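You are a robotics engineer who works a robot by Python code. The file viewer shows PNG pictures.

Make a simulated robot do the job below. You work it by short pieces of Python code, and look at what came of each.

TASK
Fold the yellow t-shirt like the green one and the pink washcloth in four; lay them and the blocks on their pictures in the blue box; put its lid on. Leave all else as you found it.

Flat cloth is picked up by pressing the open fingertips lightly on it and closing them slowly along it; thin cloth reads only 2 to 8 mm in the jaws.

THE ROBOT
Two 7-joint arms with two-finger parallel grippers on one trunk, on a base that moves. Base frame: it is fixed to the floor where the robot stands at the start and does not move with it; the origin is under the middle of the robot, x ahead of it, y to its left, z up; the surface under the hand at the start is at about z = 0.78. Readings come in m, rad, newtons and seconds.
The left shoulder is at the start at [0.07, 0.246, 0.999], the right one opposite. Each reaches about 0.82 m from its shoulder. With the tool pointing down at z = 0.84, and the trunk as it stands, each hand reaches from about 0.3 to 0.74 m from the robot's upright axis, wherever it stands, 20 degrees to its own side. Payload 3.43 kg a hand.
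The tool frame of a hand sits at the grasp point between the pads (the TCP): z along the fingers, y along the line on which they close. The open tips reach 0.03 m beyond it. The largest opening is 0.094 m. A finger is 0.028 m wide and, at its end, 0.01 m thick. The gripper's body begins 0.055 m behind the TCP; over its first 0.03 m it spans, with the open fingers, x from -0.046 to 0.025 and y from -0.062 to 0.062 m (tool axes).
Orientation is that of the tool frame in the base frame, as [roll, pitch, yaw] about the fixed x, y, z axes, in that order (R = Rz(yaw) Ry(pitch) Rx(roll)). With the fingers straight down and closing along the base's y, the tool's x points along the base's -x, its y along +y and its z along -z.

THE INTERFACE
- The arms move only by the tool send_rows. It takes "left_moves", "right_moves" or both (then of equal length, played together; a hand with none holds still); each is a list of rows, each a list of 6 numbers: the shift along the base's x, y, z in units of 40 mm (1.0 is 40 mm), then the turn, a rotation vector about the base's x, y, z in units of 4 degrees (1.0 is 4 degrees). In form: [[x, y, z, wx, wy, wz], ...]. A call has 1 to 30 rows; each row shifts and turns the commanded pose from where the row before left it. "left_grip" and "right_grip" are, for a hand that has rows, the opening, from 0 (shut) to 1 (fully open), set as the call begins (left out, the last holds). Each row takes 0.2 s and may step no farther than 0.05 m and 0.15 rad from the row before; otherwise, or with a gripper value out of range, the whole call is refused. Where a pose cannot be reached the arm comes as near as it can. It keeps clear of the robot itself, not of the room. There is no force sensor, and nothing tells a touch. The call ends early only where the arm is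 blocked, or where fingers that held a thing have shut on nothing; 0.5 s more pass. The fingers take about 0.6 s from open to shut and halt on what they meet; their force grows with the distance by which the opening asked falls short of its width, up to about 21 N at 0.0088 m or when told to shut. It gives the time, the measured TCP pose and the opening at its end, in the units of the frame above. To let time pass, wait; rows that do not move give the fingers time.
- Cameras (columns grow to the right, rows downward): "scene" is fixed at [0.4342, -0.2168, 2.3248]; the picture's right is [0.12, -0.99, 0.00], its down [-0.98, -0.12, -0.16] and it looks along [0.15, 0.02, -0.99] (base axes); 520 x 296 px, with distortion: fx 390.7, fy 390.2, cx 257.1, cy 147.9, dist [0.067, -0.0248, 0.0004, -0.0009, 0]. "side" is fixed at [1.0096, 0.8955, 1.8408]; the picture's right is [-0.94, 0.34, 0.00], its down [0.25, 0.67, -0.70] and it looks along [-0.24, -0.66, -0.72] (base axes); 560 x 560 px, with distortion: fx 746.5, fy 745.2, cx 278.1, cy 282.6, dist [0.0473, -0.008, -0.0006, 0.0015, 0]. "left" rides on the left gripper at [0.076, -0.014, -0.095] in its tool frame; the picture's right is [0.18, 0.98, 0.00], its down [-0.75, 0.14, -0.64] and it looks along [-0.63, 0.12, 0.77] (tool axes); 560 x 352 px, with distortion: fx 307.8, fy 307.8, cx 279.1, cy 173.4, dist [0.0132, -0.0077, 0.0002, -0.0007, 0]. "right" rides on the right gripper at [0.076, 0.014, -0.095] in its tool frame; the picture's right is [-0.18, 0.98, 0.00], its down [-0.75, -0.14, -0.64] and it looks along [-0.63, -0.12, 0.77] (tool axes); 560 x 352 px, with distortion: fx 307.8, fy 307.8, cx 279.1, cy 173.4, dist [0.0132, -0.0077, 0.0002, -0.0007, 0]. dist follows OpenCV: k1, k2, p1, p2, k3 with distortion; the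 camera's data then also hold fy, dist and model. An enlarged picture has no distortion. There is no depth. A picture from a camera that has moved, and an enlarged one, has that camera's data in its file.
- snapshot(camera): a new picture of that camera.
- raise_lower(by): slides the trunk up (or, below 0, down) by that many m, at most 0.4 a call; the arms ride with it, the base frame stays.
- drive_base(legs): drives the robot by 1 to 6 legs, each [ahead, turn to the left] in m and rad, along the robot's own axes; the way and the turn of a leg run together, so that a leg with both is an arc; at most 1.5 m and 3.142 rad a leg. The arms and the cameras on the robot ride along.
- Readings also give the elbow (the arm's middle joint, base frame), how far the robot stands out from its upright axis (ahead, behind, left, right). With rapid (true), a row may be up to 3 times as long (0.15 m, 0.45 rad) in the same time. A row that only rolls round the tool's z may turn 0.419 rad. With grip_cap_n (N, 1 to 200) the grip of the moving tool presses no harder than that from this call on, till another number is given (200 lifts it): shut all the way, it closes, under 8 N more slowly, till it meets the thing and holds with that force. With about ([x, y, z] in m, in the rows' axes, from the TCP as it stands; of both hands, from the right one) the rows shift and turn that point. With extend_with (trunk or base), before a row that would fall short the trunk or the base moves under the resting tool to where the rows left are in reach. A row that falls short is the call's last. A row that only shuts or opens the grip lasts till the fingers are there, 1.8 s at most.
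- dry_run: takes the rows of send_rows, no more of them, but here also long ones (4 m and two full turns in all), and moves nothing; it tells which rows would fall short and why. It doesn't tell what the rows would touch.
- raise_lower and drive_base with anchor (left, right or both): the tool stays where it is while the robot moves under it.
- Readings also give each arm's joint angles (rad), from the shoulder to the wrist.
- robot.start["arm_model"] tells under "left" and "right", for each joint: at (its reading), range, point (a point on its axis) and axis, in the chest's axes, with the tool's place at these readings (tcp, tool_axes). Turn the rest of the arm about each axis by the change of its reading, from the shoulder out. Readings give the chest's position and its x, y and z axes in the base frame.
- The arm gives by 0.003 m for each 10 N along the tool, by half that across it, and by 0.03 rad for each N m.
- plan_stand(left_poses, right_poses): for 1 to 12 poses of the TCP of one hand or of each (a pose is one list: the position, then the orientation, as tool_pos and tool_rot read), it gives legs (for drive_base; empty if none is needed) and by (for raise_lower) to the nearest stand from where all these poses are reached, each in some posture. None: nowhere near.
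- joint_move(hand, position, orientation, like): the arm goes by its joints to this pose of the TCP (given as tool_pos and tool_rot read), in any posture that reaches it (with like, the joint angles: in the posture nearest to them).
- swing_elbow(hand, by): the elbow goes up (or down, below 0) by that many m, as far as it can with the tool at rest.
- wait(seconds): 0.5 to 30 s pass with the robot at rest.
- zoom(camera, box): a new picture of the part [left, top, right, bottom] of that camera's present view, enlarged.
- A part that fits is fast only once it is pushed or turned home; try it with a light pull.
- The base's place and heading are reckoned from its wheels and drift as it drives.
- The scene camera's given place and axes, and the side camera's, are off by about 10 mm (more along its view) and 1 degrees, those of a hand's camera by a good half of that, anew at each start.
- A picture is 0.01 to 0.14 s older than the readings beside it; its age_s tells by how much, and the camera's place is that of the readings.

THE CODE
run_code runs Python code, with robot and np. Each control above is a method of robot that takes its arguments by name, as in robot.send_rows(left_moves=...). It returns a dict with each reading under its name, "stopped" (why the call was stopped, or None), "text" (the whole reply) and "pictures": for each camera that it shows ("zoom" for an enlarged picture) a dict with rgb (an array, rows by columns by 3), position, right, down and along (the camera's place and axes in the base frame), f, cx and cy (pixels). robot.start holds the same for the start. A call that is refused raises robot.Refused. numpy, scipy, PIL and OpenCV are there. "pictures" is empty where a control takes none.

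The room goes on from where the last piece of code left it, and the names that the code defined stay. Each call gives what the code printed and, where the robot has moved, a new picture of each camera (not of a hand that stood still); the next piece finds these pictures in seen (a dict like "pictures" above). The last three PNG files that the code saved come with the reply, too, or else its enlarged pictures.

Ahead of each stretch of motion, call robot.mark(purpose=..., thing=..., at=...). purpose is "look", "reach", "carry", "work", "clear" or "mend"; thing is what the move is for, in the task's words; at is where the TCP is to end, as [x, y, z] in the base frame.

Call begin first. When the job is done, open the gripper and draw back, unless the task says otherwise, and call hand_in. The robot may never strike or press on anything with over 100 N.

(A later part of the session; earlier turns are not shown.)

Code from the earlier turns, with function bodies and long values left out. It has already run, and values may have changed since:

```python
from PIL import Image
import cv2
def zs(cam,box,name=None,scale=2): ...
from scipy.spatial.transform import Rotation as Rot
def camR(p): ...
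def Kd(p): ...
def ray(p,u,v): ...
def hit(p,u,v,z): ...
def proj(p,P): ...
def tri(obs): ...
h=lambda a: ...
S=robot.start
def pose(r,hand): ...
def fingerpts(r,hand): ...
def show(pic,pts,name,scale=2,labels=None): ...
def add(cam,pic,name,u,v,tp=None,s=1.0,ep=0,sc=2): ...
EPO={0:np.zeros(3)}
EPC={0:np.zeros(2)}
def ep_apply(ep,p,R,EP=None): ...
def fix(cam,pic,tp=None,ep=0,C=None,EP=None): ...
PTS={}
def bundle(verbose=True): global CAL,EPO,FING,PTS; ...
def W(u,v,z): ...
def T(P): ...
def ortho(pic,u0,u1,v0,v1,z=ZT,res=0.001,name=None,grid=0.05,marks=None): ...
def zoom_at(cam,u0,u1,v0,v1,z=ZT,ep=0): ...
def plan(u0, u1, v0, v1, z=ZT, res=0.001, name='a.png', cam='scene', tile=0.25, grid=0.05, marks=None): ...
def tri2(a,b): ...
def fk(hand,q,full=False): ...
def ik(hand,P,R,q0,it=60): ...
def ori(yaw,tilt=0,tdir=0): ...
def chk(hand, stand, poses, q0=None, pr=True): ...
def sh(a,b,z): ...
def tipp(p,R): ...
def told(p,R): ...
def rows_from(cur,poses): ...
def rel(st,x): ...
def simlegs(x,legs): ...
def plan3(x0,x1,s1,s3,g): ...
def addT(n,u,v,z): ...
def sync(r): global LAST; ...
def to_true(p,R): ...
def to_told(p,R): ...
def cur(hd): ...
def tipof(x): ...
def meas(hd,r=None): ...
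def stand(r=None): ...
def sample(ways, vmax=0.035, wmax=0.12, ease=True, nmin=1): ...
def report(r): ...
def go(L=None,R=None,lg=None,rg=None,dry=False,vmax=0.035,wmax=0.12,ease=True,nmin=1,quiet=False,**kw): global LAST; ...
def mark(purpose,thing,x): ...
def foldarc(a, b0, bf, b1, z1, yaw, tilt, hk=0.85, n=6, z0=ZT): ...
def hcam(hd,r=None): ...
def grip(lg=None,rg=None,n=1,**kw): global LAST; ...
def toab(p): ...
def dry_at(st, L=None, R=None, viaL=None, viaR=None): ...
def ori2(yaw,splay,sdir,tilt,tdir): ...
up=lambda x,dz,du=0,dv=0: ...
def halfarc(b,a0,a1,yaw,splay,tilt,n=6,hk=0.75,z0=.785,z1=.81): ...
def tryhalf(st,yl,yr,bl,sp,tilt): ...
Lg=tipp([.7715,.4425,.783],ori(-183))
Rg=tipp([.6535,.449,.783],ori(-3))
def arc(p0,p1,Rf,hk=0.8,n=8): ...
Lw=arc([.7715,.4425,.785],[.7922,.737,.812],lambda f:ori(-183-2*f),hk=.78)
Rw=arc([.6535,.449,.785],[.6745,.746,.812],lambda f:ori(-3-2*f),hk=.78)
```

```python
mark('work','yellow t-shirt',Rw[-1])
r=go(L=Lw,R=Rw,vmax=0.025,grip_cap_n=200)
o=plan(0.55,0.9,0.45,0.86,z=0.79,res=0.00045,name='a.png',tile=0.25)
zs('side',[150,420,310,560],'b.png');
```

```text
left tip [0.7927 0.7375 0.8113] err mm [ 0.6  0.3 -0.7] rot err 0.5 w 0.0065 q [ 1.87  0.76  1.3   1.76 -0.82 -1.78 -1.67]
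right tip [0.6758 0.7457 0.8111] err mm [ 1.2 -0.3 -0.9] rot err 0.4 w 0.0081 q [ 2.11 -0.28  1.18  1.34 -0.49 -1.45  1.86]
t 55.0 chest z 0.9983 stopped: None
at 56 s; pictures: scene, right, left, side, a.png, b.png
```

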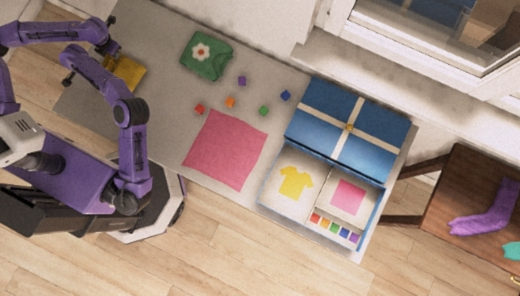

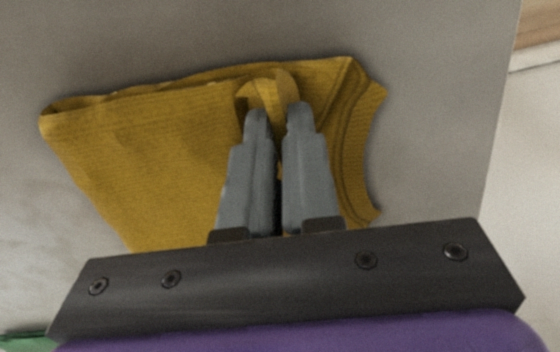

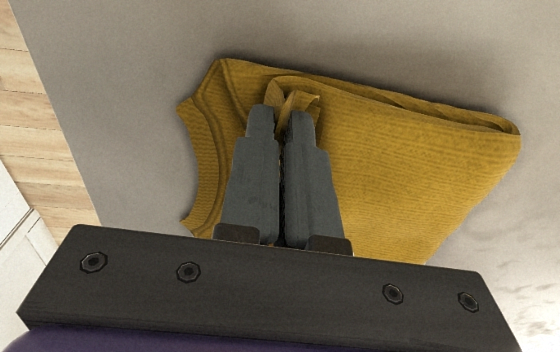

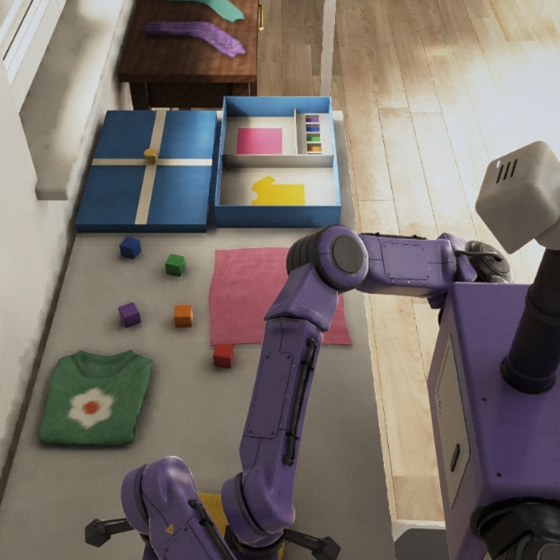

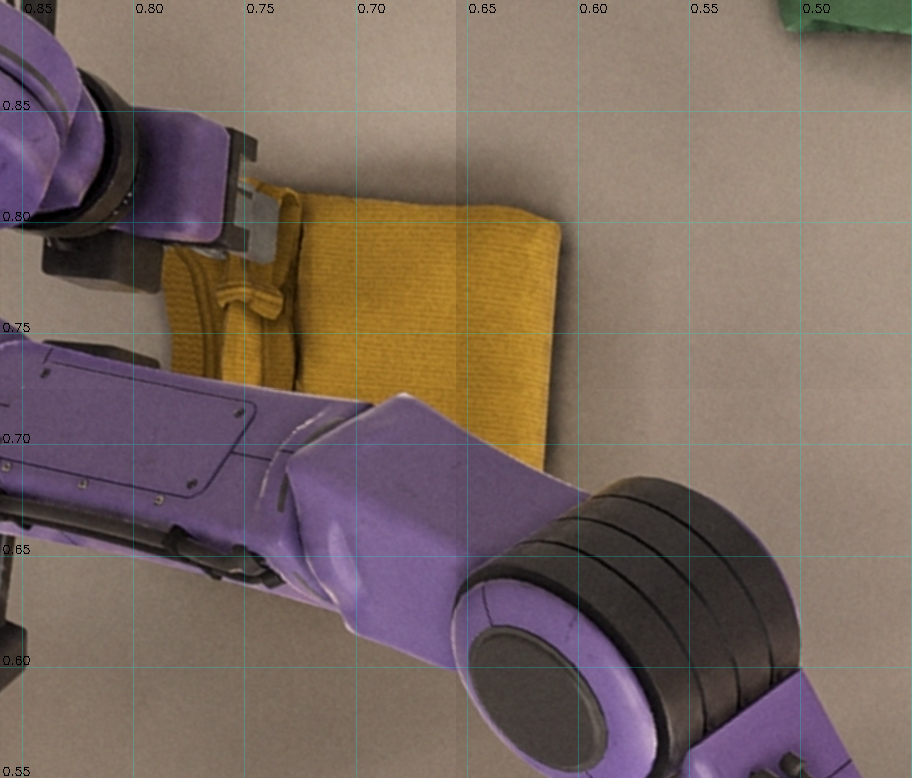

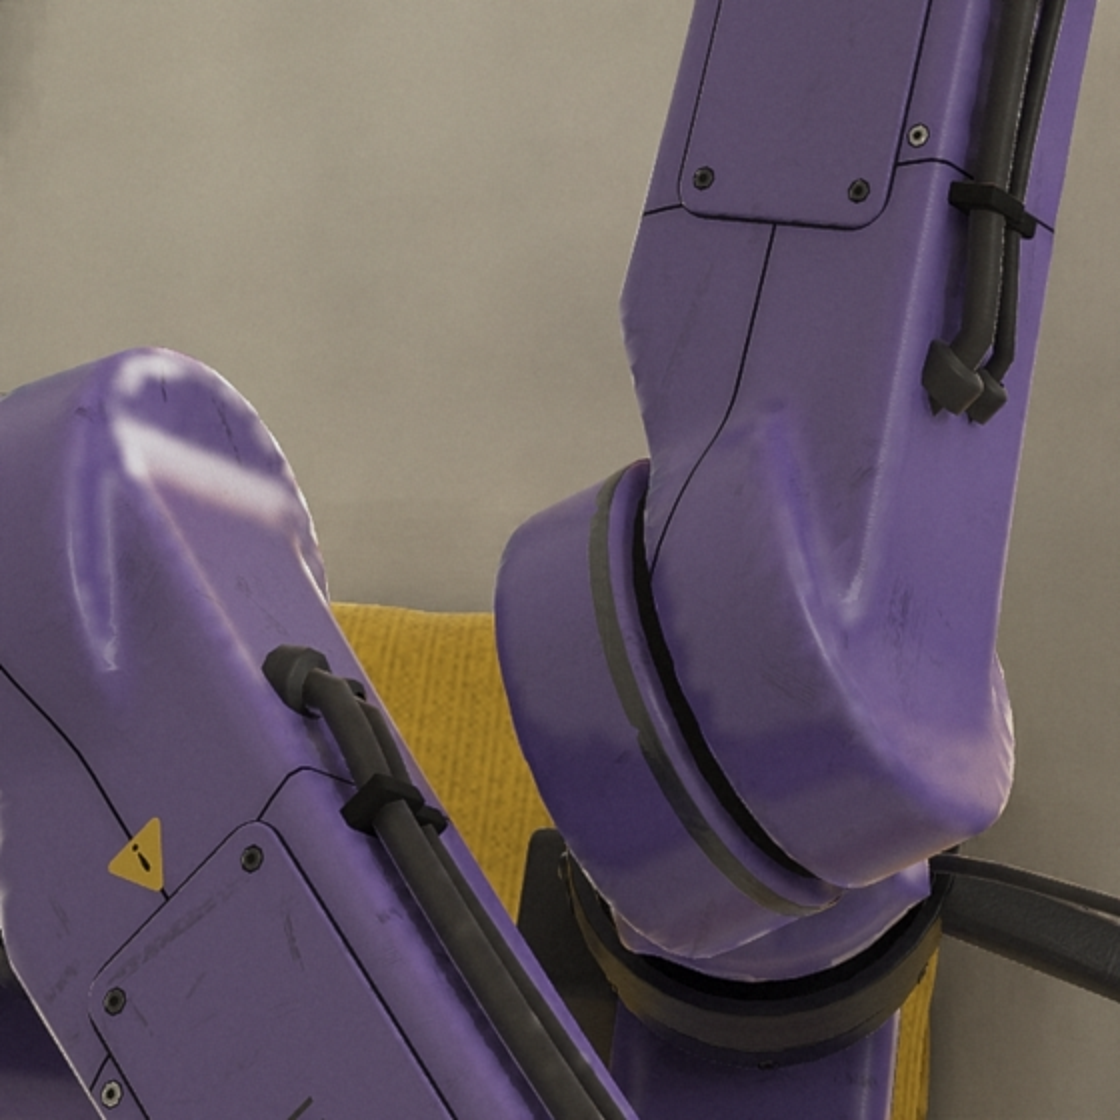

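```python
Lw=[up(cur('left'),-.002,.0015,.02),up(cur('left'),-.002,.003,.042),tipp([.785,.80,.85],ori(-180)),tipp([.655,.81,.885],ori(-104))]
Rw=[up(cur('right'),-.002,.0015,.02),up(cur('right'),-.002,.003,.042),tipp([.665,.765,.85],ori(0)),tipp([.60,.595,.885],ori(76))]
go(L=Lw,R=Rw,dry=True,vmax=0.025)
# chest bottom
zc=zs('side',[400,260,560,560],'c.png')
```

```text
17 rows: every row is in reach
at 59 s; pictures: scene, side, c.png
```

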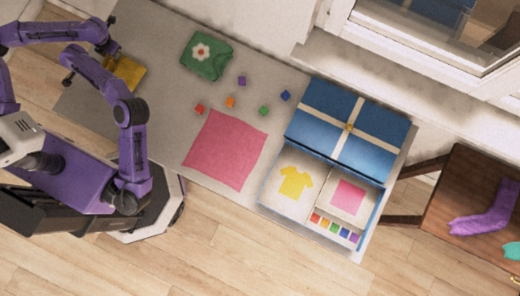

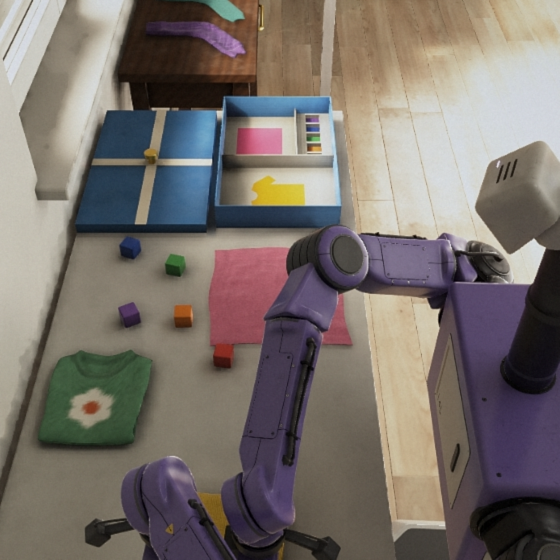

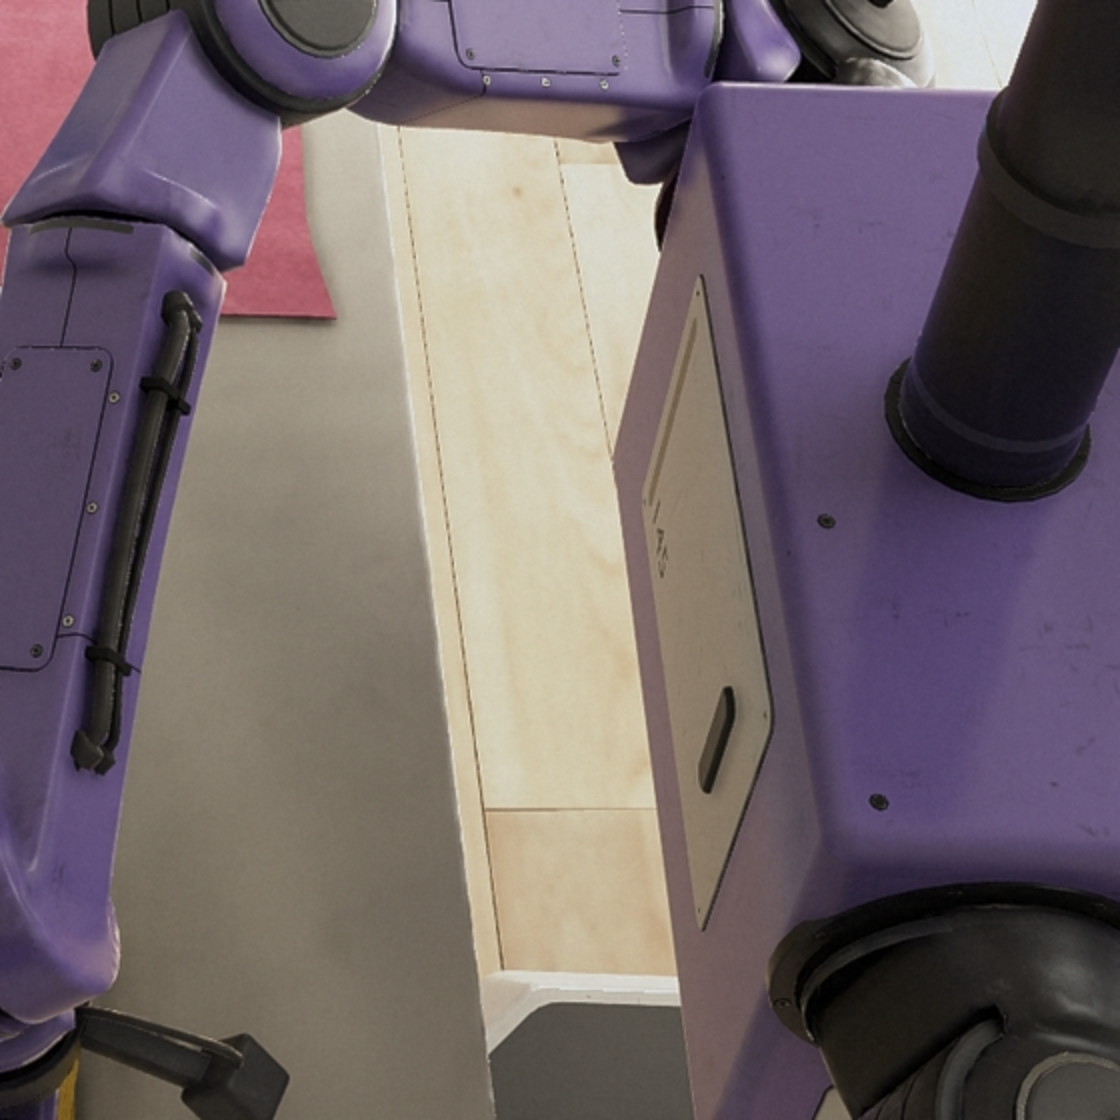

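```python
mark('clear','yellow t-shirt',Rw[-1])
r=go(L=Lw,R=Rw,lg=0.026,rg=0.026,vmax=0.025)
o=plan(0.55,0.9,0.5,0.86,z=0.79,res=0.0004,name='a.png',tile=0.25)
zs('side',[150,440,310,560],'b.png');
q=fix('side',zc); st=stand()
# chest corners lie on the robot's right face (y=-0.165)
Rb=Rot.from_euler('z',st[2],degrees=True).as_matrix()
for (u,v),y in [((708,85),-.16),((613,455),-.16),((830,850),.16)]:
    o_,r_=ray(q,h(u),h(v)); o_=Rb.T@(T(o_)-[st[0],st[1],0]); r_=Rb.T@T(r_); print((o_+r_*(y-o_[1])/r_[1]).round(3))
```

```text
left tip [0.655  0.8099 0.8844] err mm [ 0.1 -0.1 -0.6] rot err 0.2 w 0.0257 q [ 2.47  1.18  0.99  2.29 -0.55 -1.91 -0.14]
right tip [0.6009 0.595  0.8843] err mm [ 0.9 -0.2 -0.7] rot err 0.4 w 0.0259 q [ 1.81  0.34  1.7   2.05 -0.61 -2.01  1.03]
t 63.4 chest z 0.9997 stopped: None
[ 0.126 -0.16   1.075]
[ 0.128 -0.16   0.839]
[0.126 0.16  1.062]
at 63 s; pictures: scene, right, left, side, a.png, b.png
```

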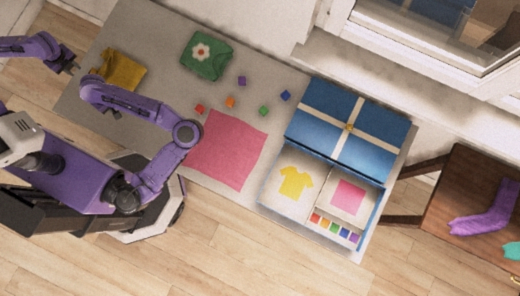

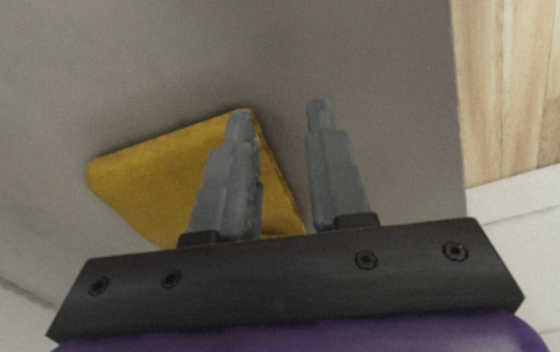

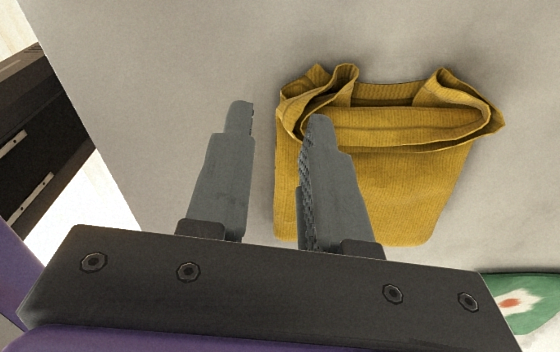

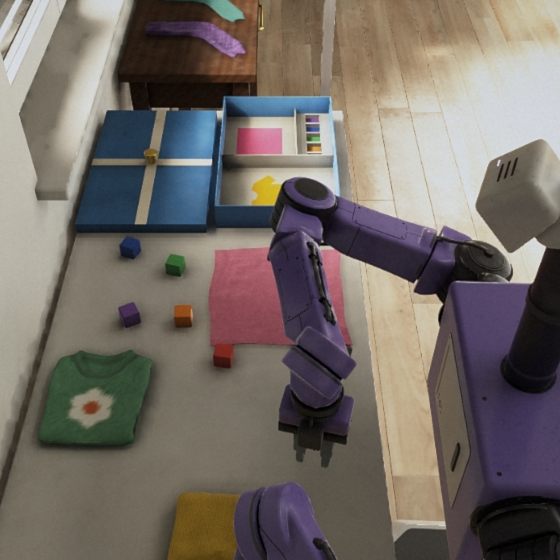

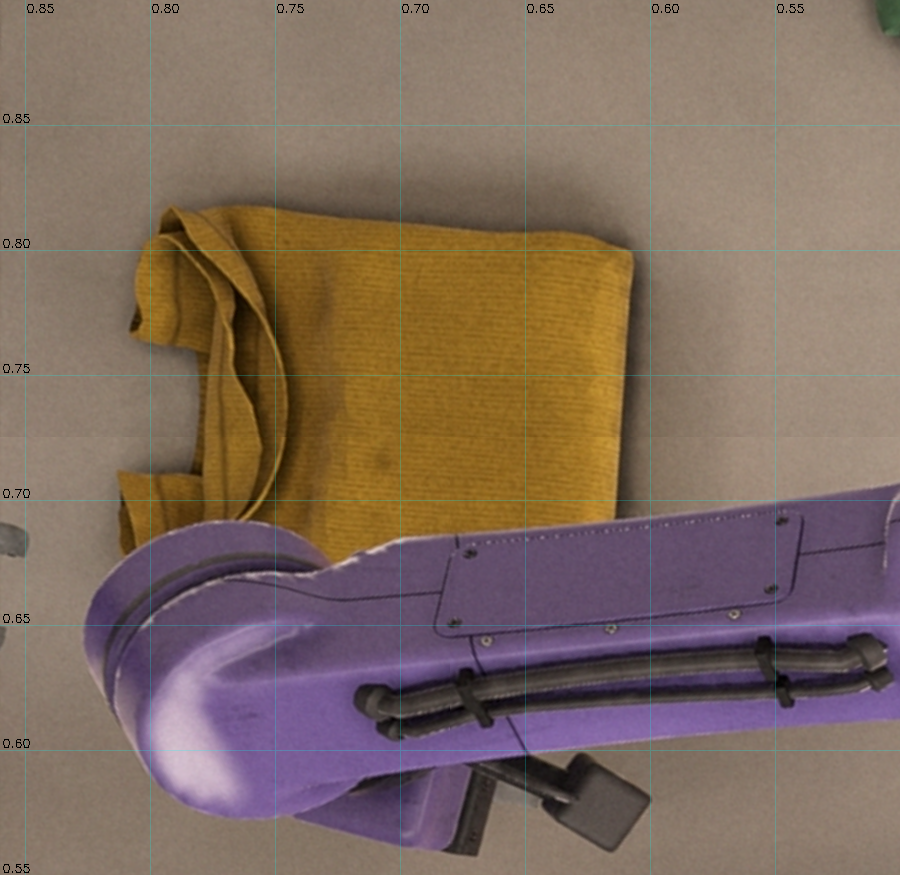

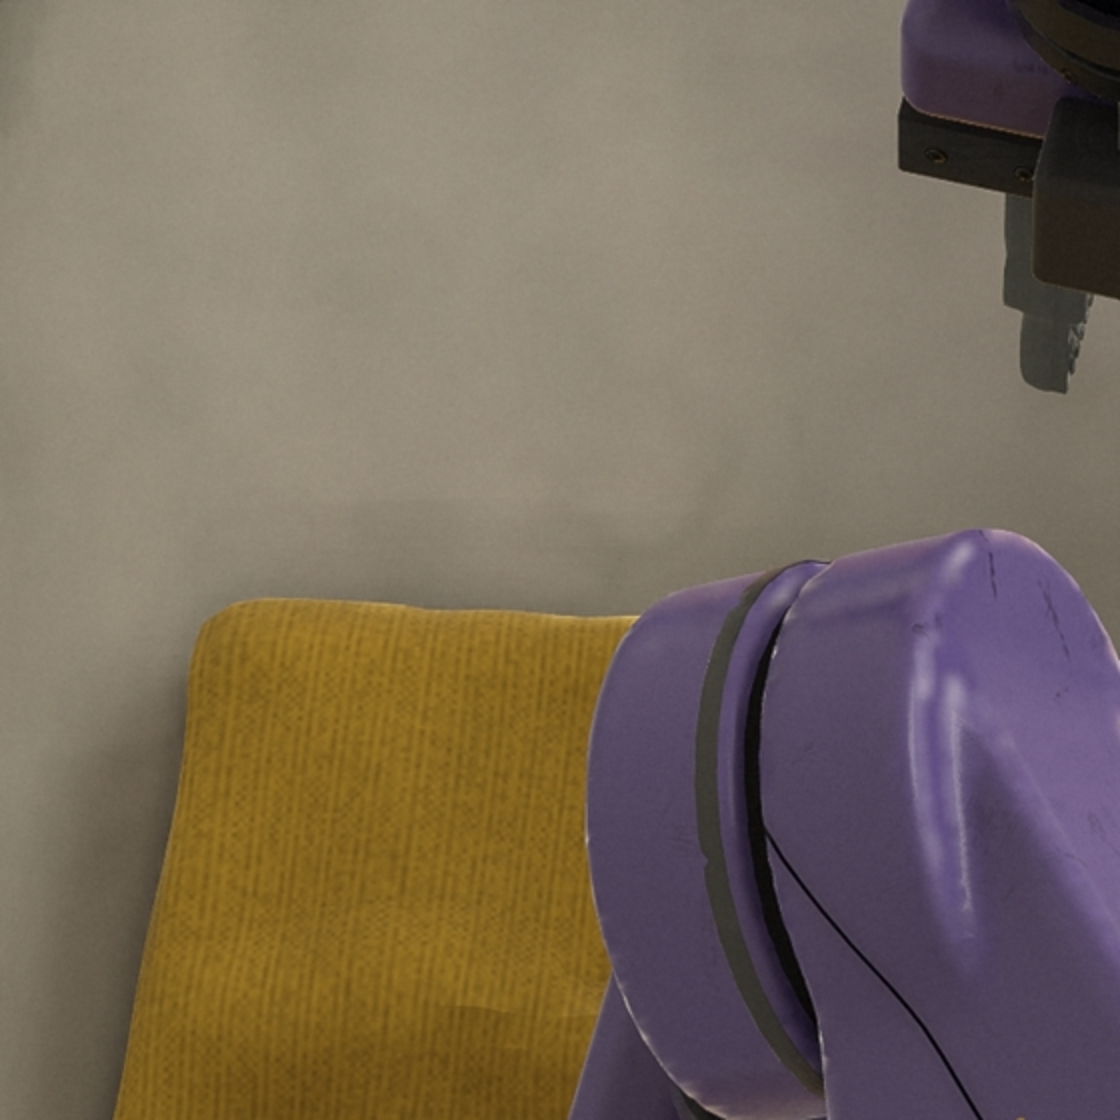

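```python
zh=zs('left',[260,40,520,200],'a.png'); zh2=zs('scene',[75,40,165,92],'b.png')
s3=fix('left',zh,ep=1); s2=fix('scene',zh2)
```

```text
at 63 s; pictures: a.png, b.png
```

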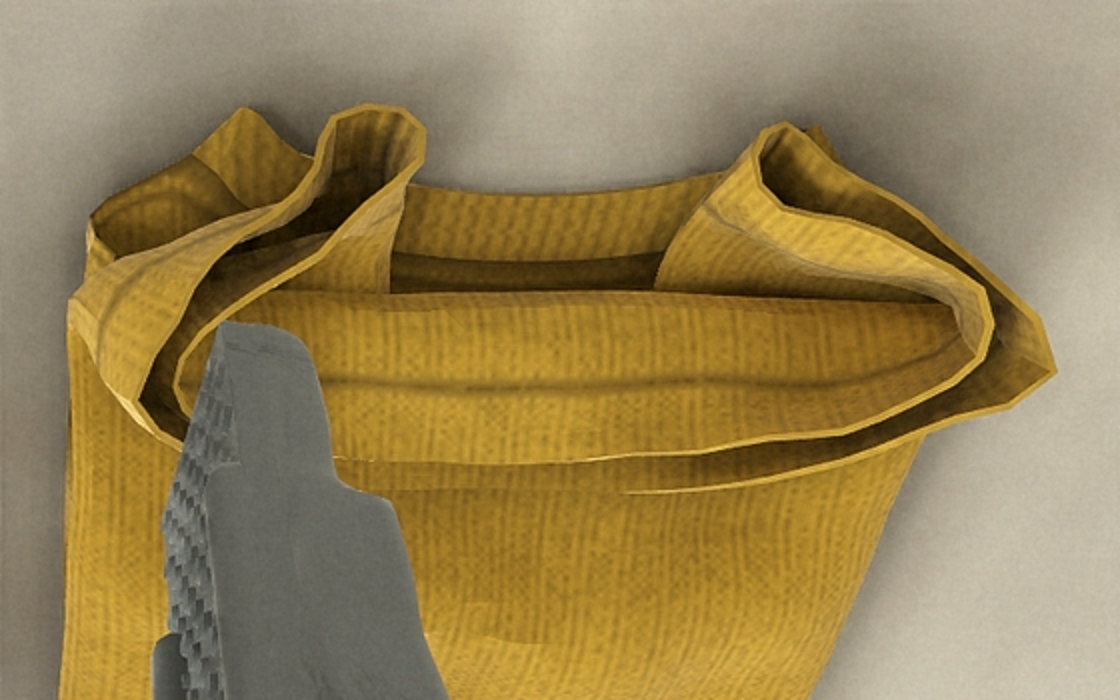

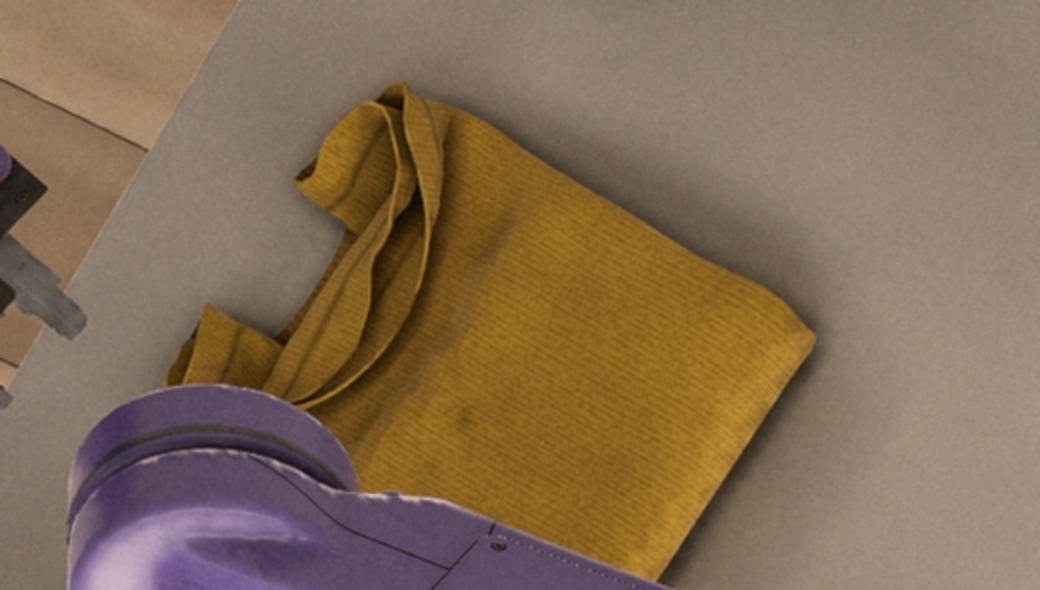

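```python
im=cv2.resize(s2['rgb'],None,fx=2,fy=2,interpolation=cv2.INTER_CUBIC).copy()
for (u,v),c in zip([(640,492),(850,462),(1055,372),(780,124),(560,292),(470,625)],[(255,0,0),(0,255,0),(0,0,255),(255,0,255),(0,255,255),(255,255,255)]):
    print(u,v,[T(hit(s3,h(u),h(v),z)).round(3)[:2].tolist() for z in(.79,.80,.81,.82,.83)])
    for z in(.79,.80,.81,.82,.83):
        q=proj(s2,hit(s3,h(u),h(v),z))[0]*2+.5; cv2.circle(im,(int(q[0]),int(q[1])),3 if z>.79 else 5,c,-1)
Image.fromarray(im).save('a.png')
```

```text
640 492 [[0.768, 0.723], [0.764, 0.73], [0.759, 0.738], [0.754, 0.746], [0.749, 0.753]]
850 462 [[0.809, 0.728], [0.802, 0.735], [0.796, 0.743], [0.789, 0.75], [0.783, 0.758]]
1055 372 [[0.841, 0.748], [0.833, 0.754], [0.825, 0.761], [0.817, 0.767], [0.809, 0.774]]
780 124 [[0.775, 0.799], [0.77, 0.804], [0.765, 0.808], [0.76, 0.812], [0.755, 0.816]]
560 292 [[0.744, 0.77], [0.74, 0.775], [0.736, 0.781], [0.733, 0.786], [0.729, 0.792]]
470 625 [[0.738, 0.687], [0.735, 0.696], [0.732, 0.706], [0.728, 0.715], [0.725, 0.724]]
at 63 s; pictures: a.png
```

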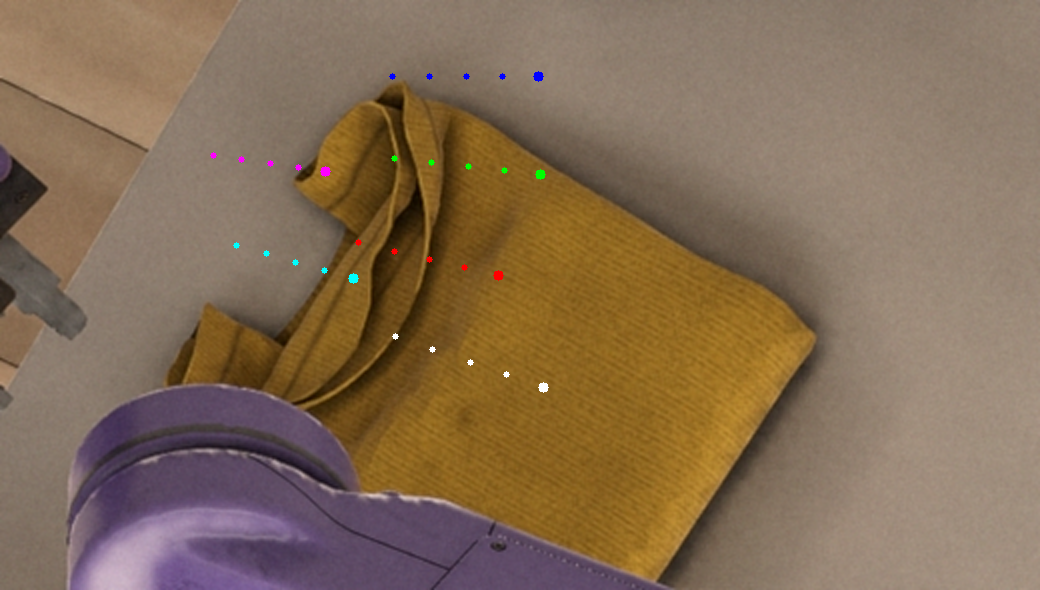

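```python
Rs=ori(-94,25,-94)
def cor(u,v,z): return tipp([u,v-.0127,z+.006],Rs)
Lw=[cor(.728,.735,.845),cor(.733,.729,.805),cor(.735,.76,.799),cor(.738,.80,.795),cor(.738,.822,.805),tipp([.70,.825,.86],ori(-98,10,-94)),tipp([.66,.81,.885],ori(-104))]
go(L=Lw,dry=True,vmax=0.025)
mark('mend','yellow t-shirt',Lw[3])
r=go(L=Lw,lg=0.038,vmax=0.02)
o=plan(0.55,0.9,0.5,0.86,z=0.79,res=0.0004,name='a.png',tile=0.25)
zh=zs('left',[260,40,520,200],'b.png')
```

```text
17 rows: every row is in reach
left tip [0.6611 0.8103 0.8846] err mm [ 1.1  0.2 -0.4] rot err 0.4 w 0.0375 q [ 2.39  1.19  1.07  2.27 -0.55 -1.95 -0.12]
right tip [0.6008 0.5954 0.8842] err mm [ 0.8  0.2 -0.8] rot err 0.4 w 0.0259 q [ 1.82  0.34  1.7   2.05 -0.6  -2.01  1.03]
t 68.0 chest z 0.9983 stopped: None
at 68 s; pictures: scene, left, side, a.png, b.png
```

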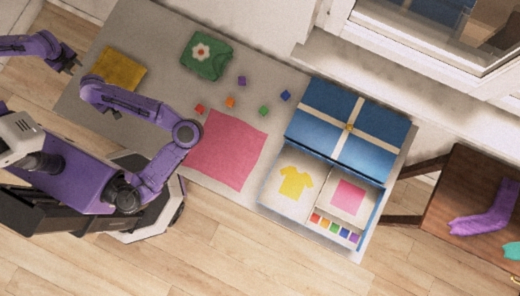

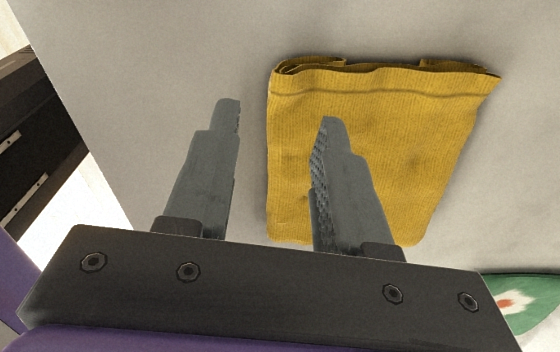

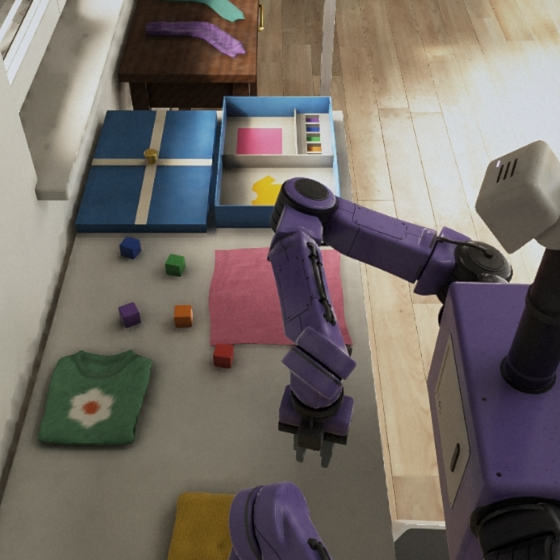

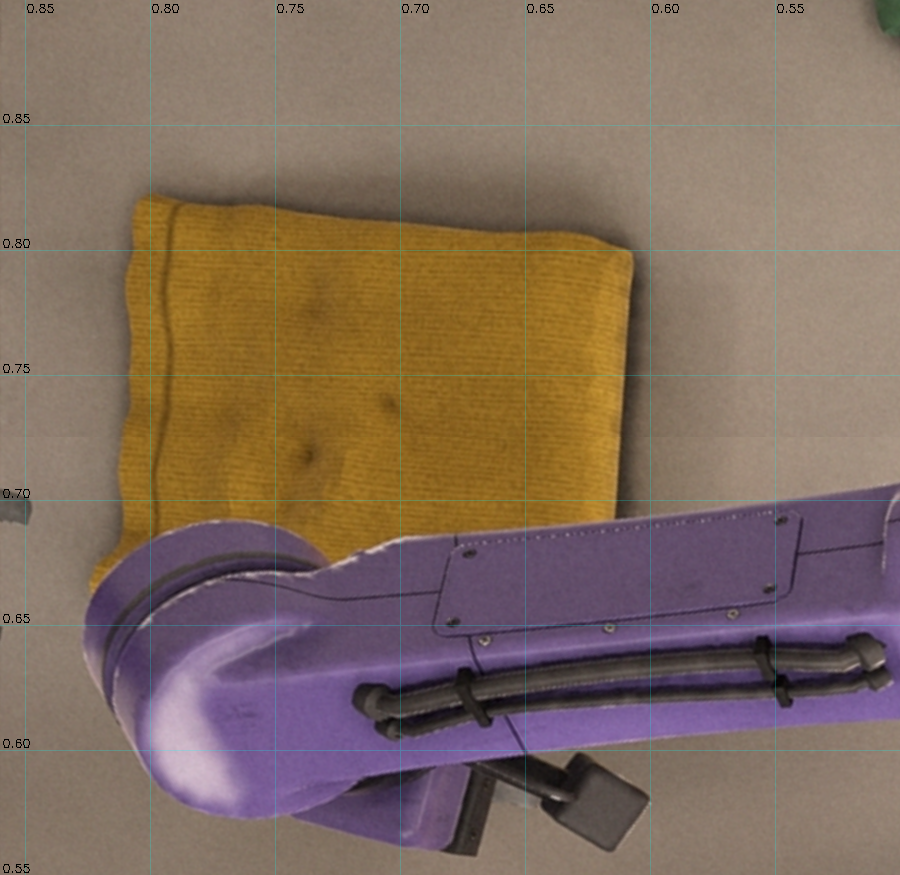

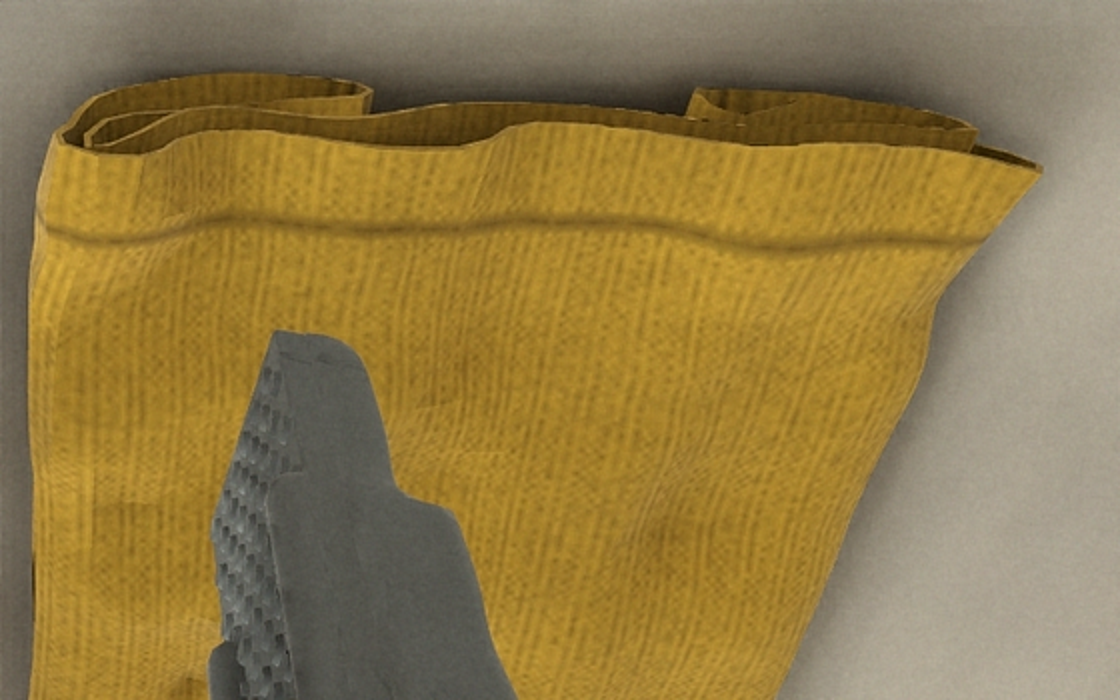

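```python
def wash1(tl):
    L=[tipp([.757,.282,.782],ori(-90))]+arc([.757,.282,.782],[.555,.28,.796],lambda f:ori(-90,tl*f,0),n=4)
    R=[tipp([.762,.06,.782],ori(90))]+arc([.762,.06,.782],[.56,.058,.796],lambda f:ori(90,tl*f,0),n=4)
    L+=[up(L[-1],.015,-.035)];R+=[up(R[-1],.015,-.035)]
    return L,R
for st in[(0.11,0.17,0,.9987),(0.09,0.17,0,.9987),(0.125,0.17,0,.9987)]:
    for tl in(35,45):
        L,R=wash1(tl); print(tl,end=' '); dry_at(st,L,R)
st=(0.11,0.17,0,.9987)
L2=[tipp([.587,.2,.86],ori(-45)),tipp([.587,.057,.783],ori(0))]+arc([.587,.057,.783],[.587,.27,.797],lambda f:ori(0,42*f,-90),n=4)+[tipp([.65,.5,.87],ori(0)),tipp([.72,.635,.785],ori(-4))]
dry_at(st,L2,[tipp([.45,-.1,.9],ori(60))]*len(L2))
```

```text
35 [0.11  0.17  0.    0.999] every row is in reach
45 [0.11  0.17  0.    0.999] left hand would fall short: row 6 (row 6: joint 4 at its end (1 is at the shoulder); short by 0.026 m and 0.0 rad; the last pose is in reach with the trunk moved by 0.1 m; with extend_with the robot looks for a place from which the rows are in reach)
right hand would fall short: row 6 (row 6: joint 4 at its end (1 is at the shoulder); short by 0.022 m and 0.0 rad; the last pose is in reach with the trunk moved by 0.1 m; with extend_with the robot looks for a place from which the rows are in reach)
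35 [0.09  0.17  0.    0.999] every row is in reach
45 [0.09  0.17  0.    0.999] left hand would fall short: row 6 (row 6: joint 4 at its end (1 is at the shoulder); short by 0.006 m and 0.0 rad; the last pose is in reach with the trunk moved by 0.05 m; with extend_with the robot looks for a place from which the rows are in reach)
35 [0.125 0.17  0.    0.999] left hand would fall short: row 6 (row 6: joint 4 at its end (1 is at the shoulder); short by 0.015 m and 0.0 rad; the last pose is in reach with the trunk moved by -0.1 m; with extend_with the robot looks for a place from which the rows are in reach)
right hand would fall short: row 6 (row 6: joint 4 at its end (1 is at the shoulder); short by 0.01 m and 0.0 rad; the last pose is in reach with the trunk moved by -0.1 m; with extend_with the robot looks for a place from which the rows are in reach)
45 [0.125 0.17  0.    0.999] left hand would fall short: row 5, 6 (row 5: joint 4 at its end (1 is at the shoulder); short by 0.003 m and 0.017 rad; the last pose is in reach with the trunk moved by 0.1 m; with extend_with the robot looks for a place from which the rows are in reach)
right hand would fall short: row 6 (row 6: joint 4 at its end (1 is at the shoulder); short by 0.037 m and 0.0 rad; the last pose is in reach with the trunk moved by 0.1 m; with extend_with the robot looks for a place from which the rows are in reach)
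[0.11  0.17  0.    0.999] every row is in reach
at 68 s; pictures: scene, side
```

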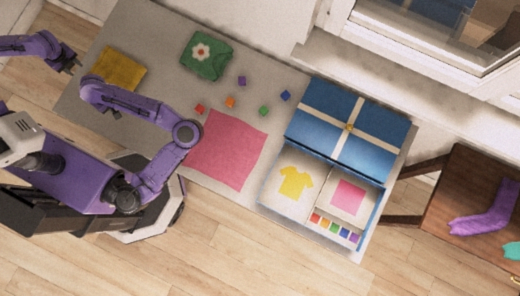

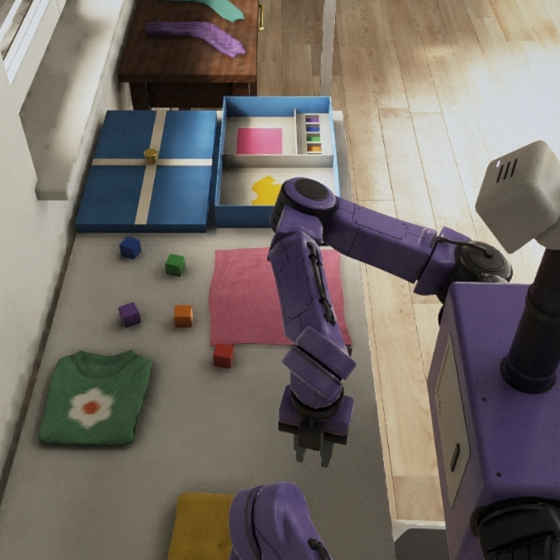

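```python
q2=fix('scene',S['pictures']['scene']); print([T(hit(q2,u,v,0)).round(2) for u,v in[(0,66),(36,12)]])
st=stand(); legs=plan3((st[0],st[1],np.radians(st[2])),(0.105,0.17,0),-0.10,-0.10,[1.2,-0.3,-1.2]); print(legs)
mark('reach','pink washcloth',tipp([.762,.06,.782],ori(90)))
r=robot.drive_base(legs=legs); 
EPO[2]=EPO[1].copy(); EPC[2]=EPC[1].copy(); EP=2; sync(r); report(r); print(stand())
def newcams():
    return {hd:robot.snapshot(camera=hd)['pictures'][hd] for hd in('left','right')}
c2=newcams(); TL2=pose(r,'left'); TR2=pose(r,'right')
names=['pinkFL','pinkFR','pinkNL','pinkNR','redT','greenT','boxFL','boxNL','boxFR','lidNL','sp_hemL','sp_hemR','sp_slRo','knob']
for hd,f in(('left','a.png'),('right','b.png')): show(fix(hd,c2[hd],ep=2),[PTS[n] for n in names],f,labels=names)
```

```text
[array([0.58, 1.75, 0.  ]), array([0.98, 1.74, 0.  ])]
[[-0.1, 1.4859976270589115], [-0.3034214001742686, 0.0], [-0.1, -1.444792444680171]]
left tip [0.4614 0.4069 0.8847] err mm [0. 0. 0.] rot err 0.0 w 0.0375 q [ 2.39  1.19  1.07  2.27 -0.55 -1.95 -0.13]
right tip [0.419  0.1874 0.8842] err mm [0. 0. 0.] rot err 0.0 w 0.0259 q [ 1.83  0.34  1.69  2.04 -0.6  -2.01  1.03]
t 77.3 chest z 0.9983 stopped: None
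(np.float64(0.10238879552260798), np.float64(0.1562744941024887), np.float64(2.623849773455507), 0.9983)
at 77 s; pictures: scene, right, left, side, a.png, b.png
```

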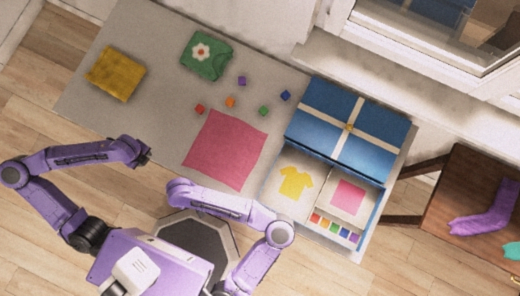

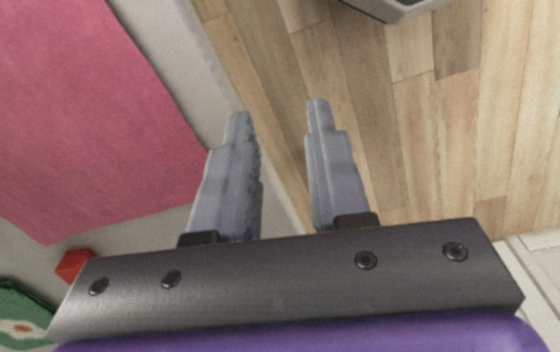

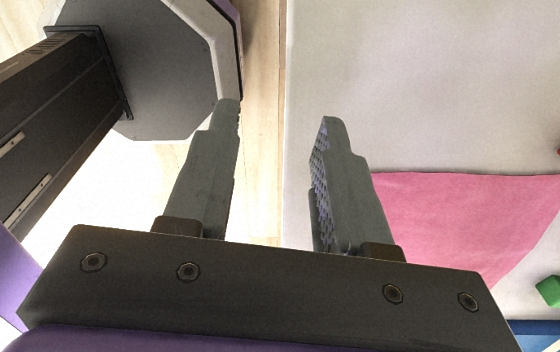

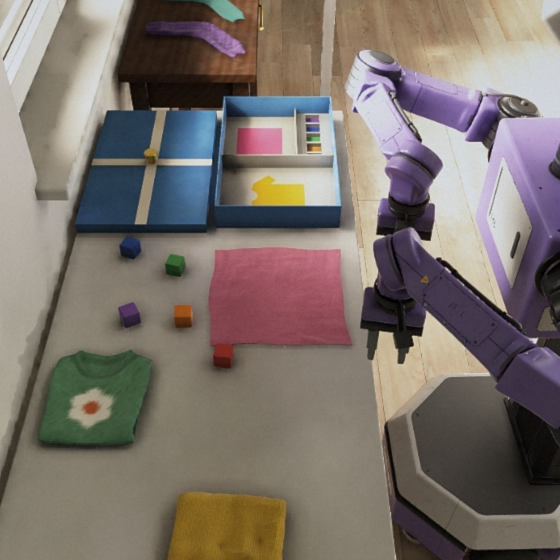

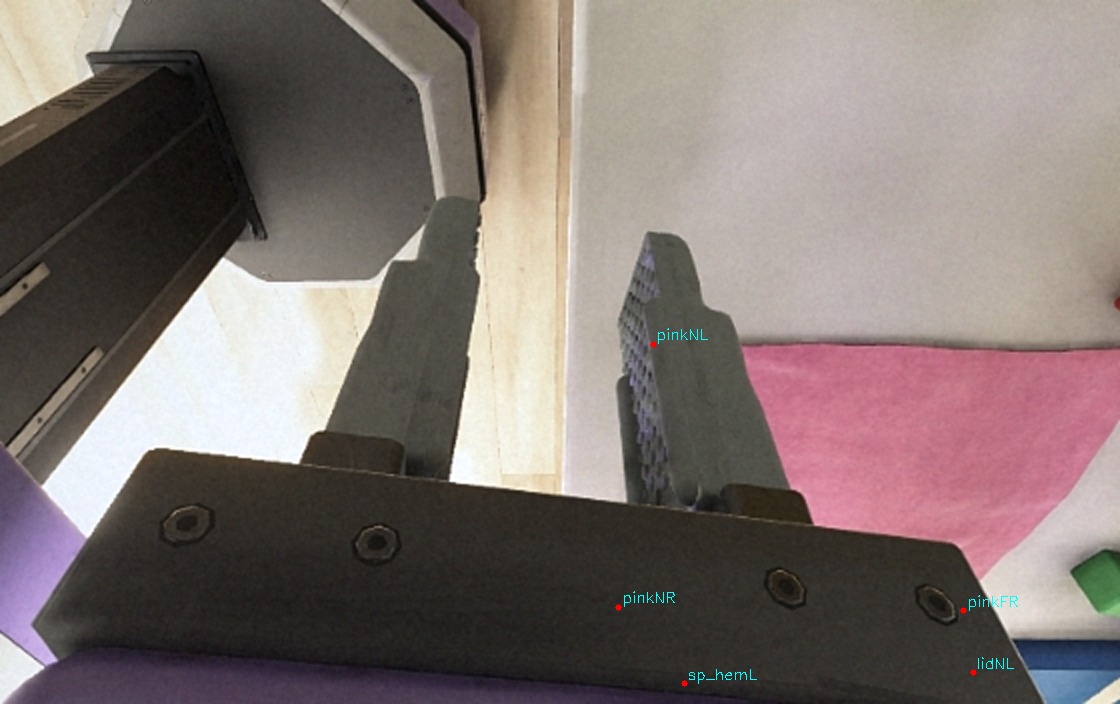

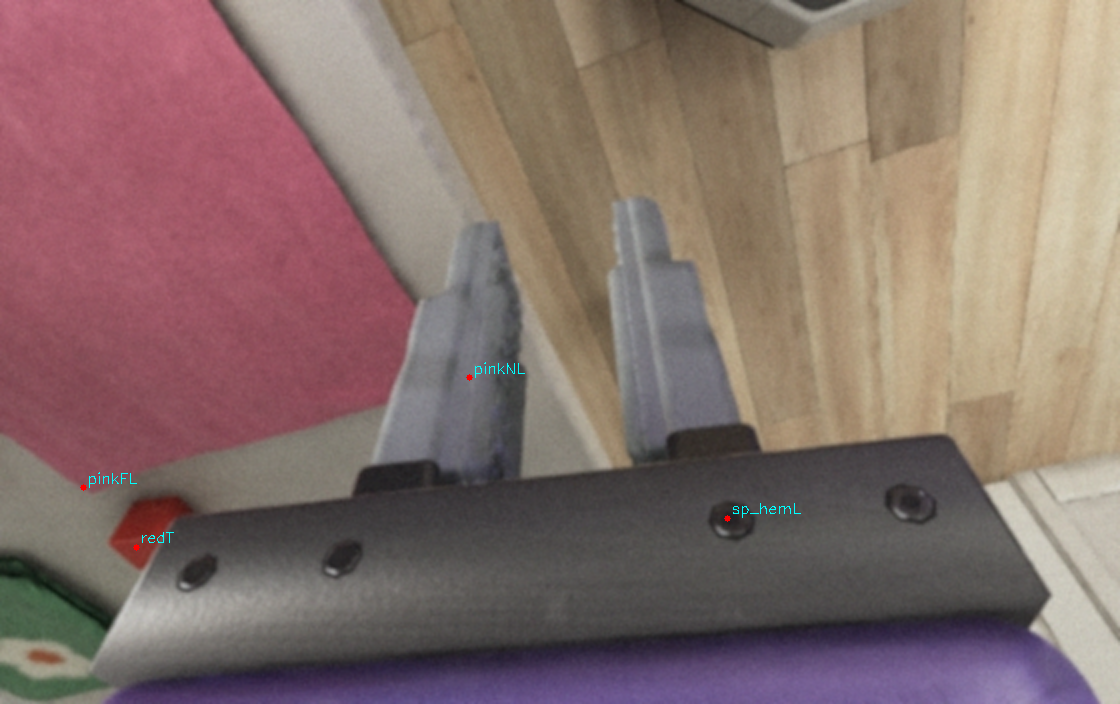

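```python
Lg=tipp([.756,.281,.81],ori(-90)); Rg=tipp([.760,.061,.81],ori(90))
Lw=[up(Lg,.04,-.04,.012),Lg]; Rw=[up(Rg,.04,-.04,.012),Rg]
go(L=Lw,R=Rw,dry=True,vmax=0.04)
mark('reach','pink washcloth',Rg)
r=go(L=Lw,R=Rw,lg=0.028,rg=0.028,vmax=0.04)
c2=newcams(); TL2=pose(r,'left'); TR2=pose(r,'right')
for hd,f in(('left','a.png'),('right','b.png')): show(fix(hd,c2[hd],ep=2),[PTS[n] for n in names],f,labels=names)
```

```text
12 rows: every row is in reach
left tip [0.7559 0.2806 0.81  ] err mm [-0.1 -0.5  0. ] rot err 0.2 w 0.0275 q [ 1.77  0.08  1.17  0.68 -0.59 -1.8  -0.52]
right tip [0.7598 0.0601 0.8096] err mm [-0.  -0.9 -0.4] rot err 0.2 w 0.0289 q [ 1.49  0.2   1.89  0.8  -1.09 -2.15 -0.22]
t 80.1 chest z 0.9999 stopped: None
at 80 s; pictures: scene, right, left, side, a.png, b.png
```

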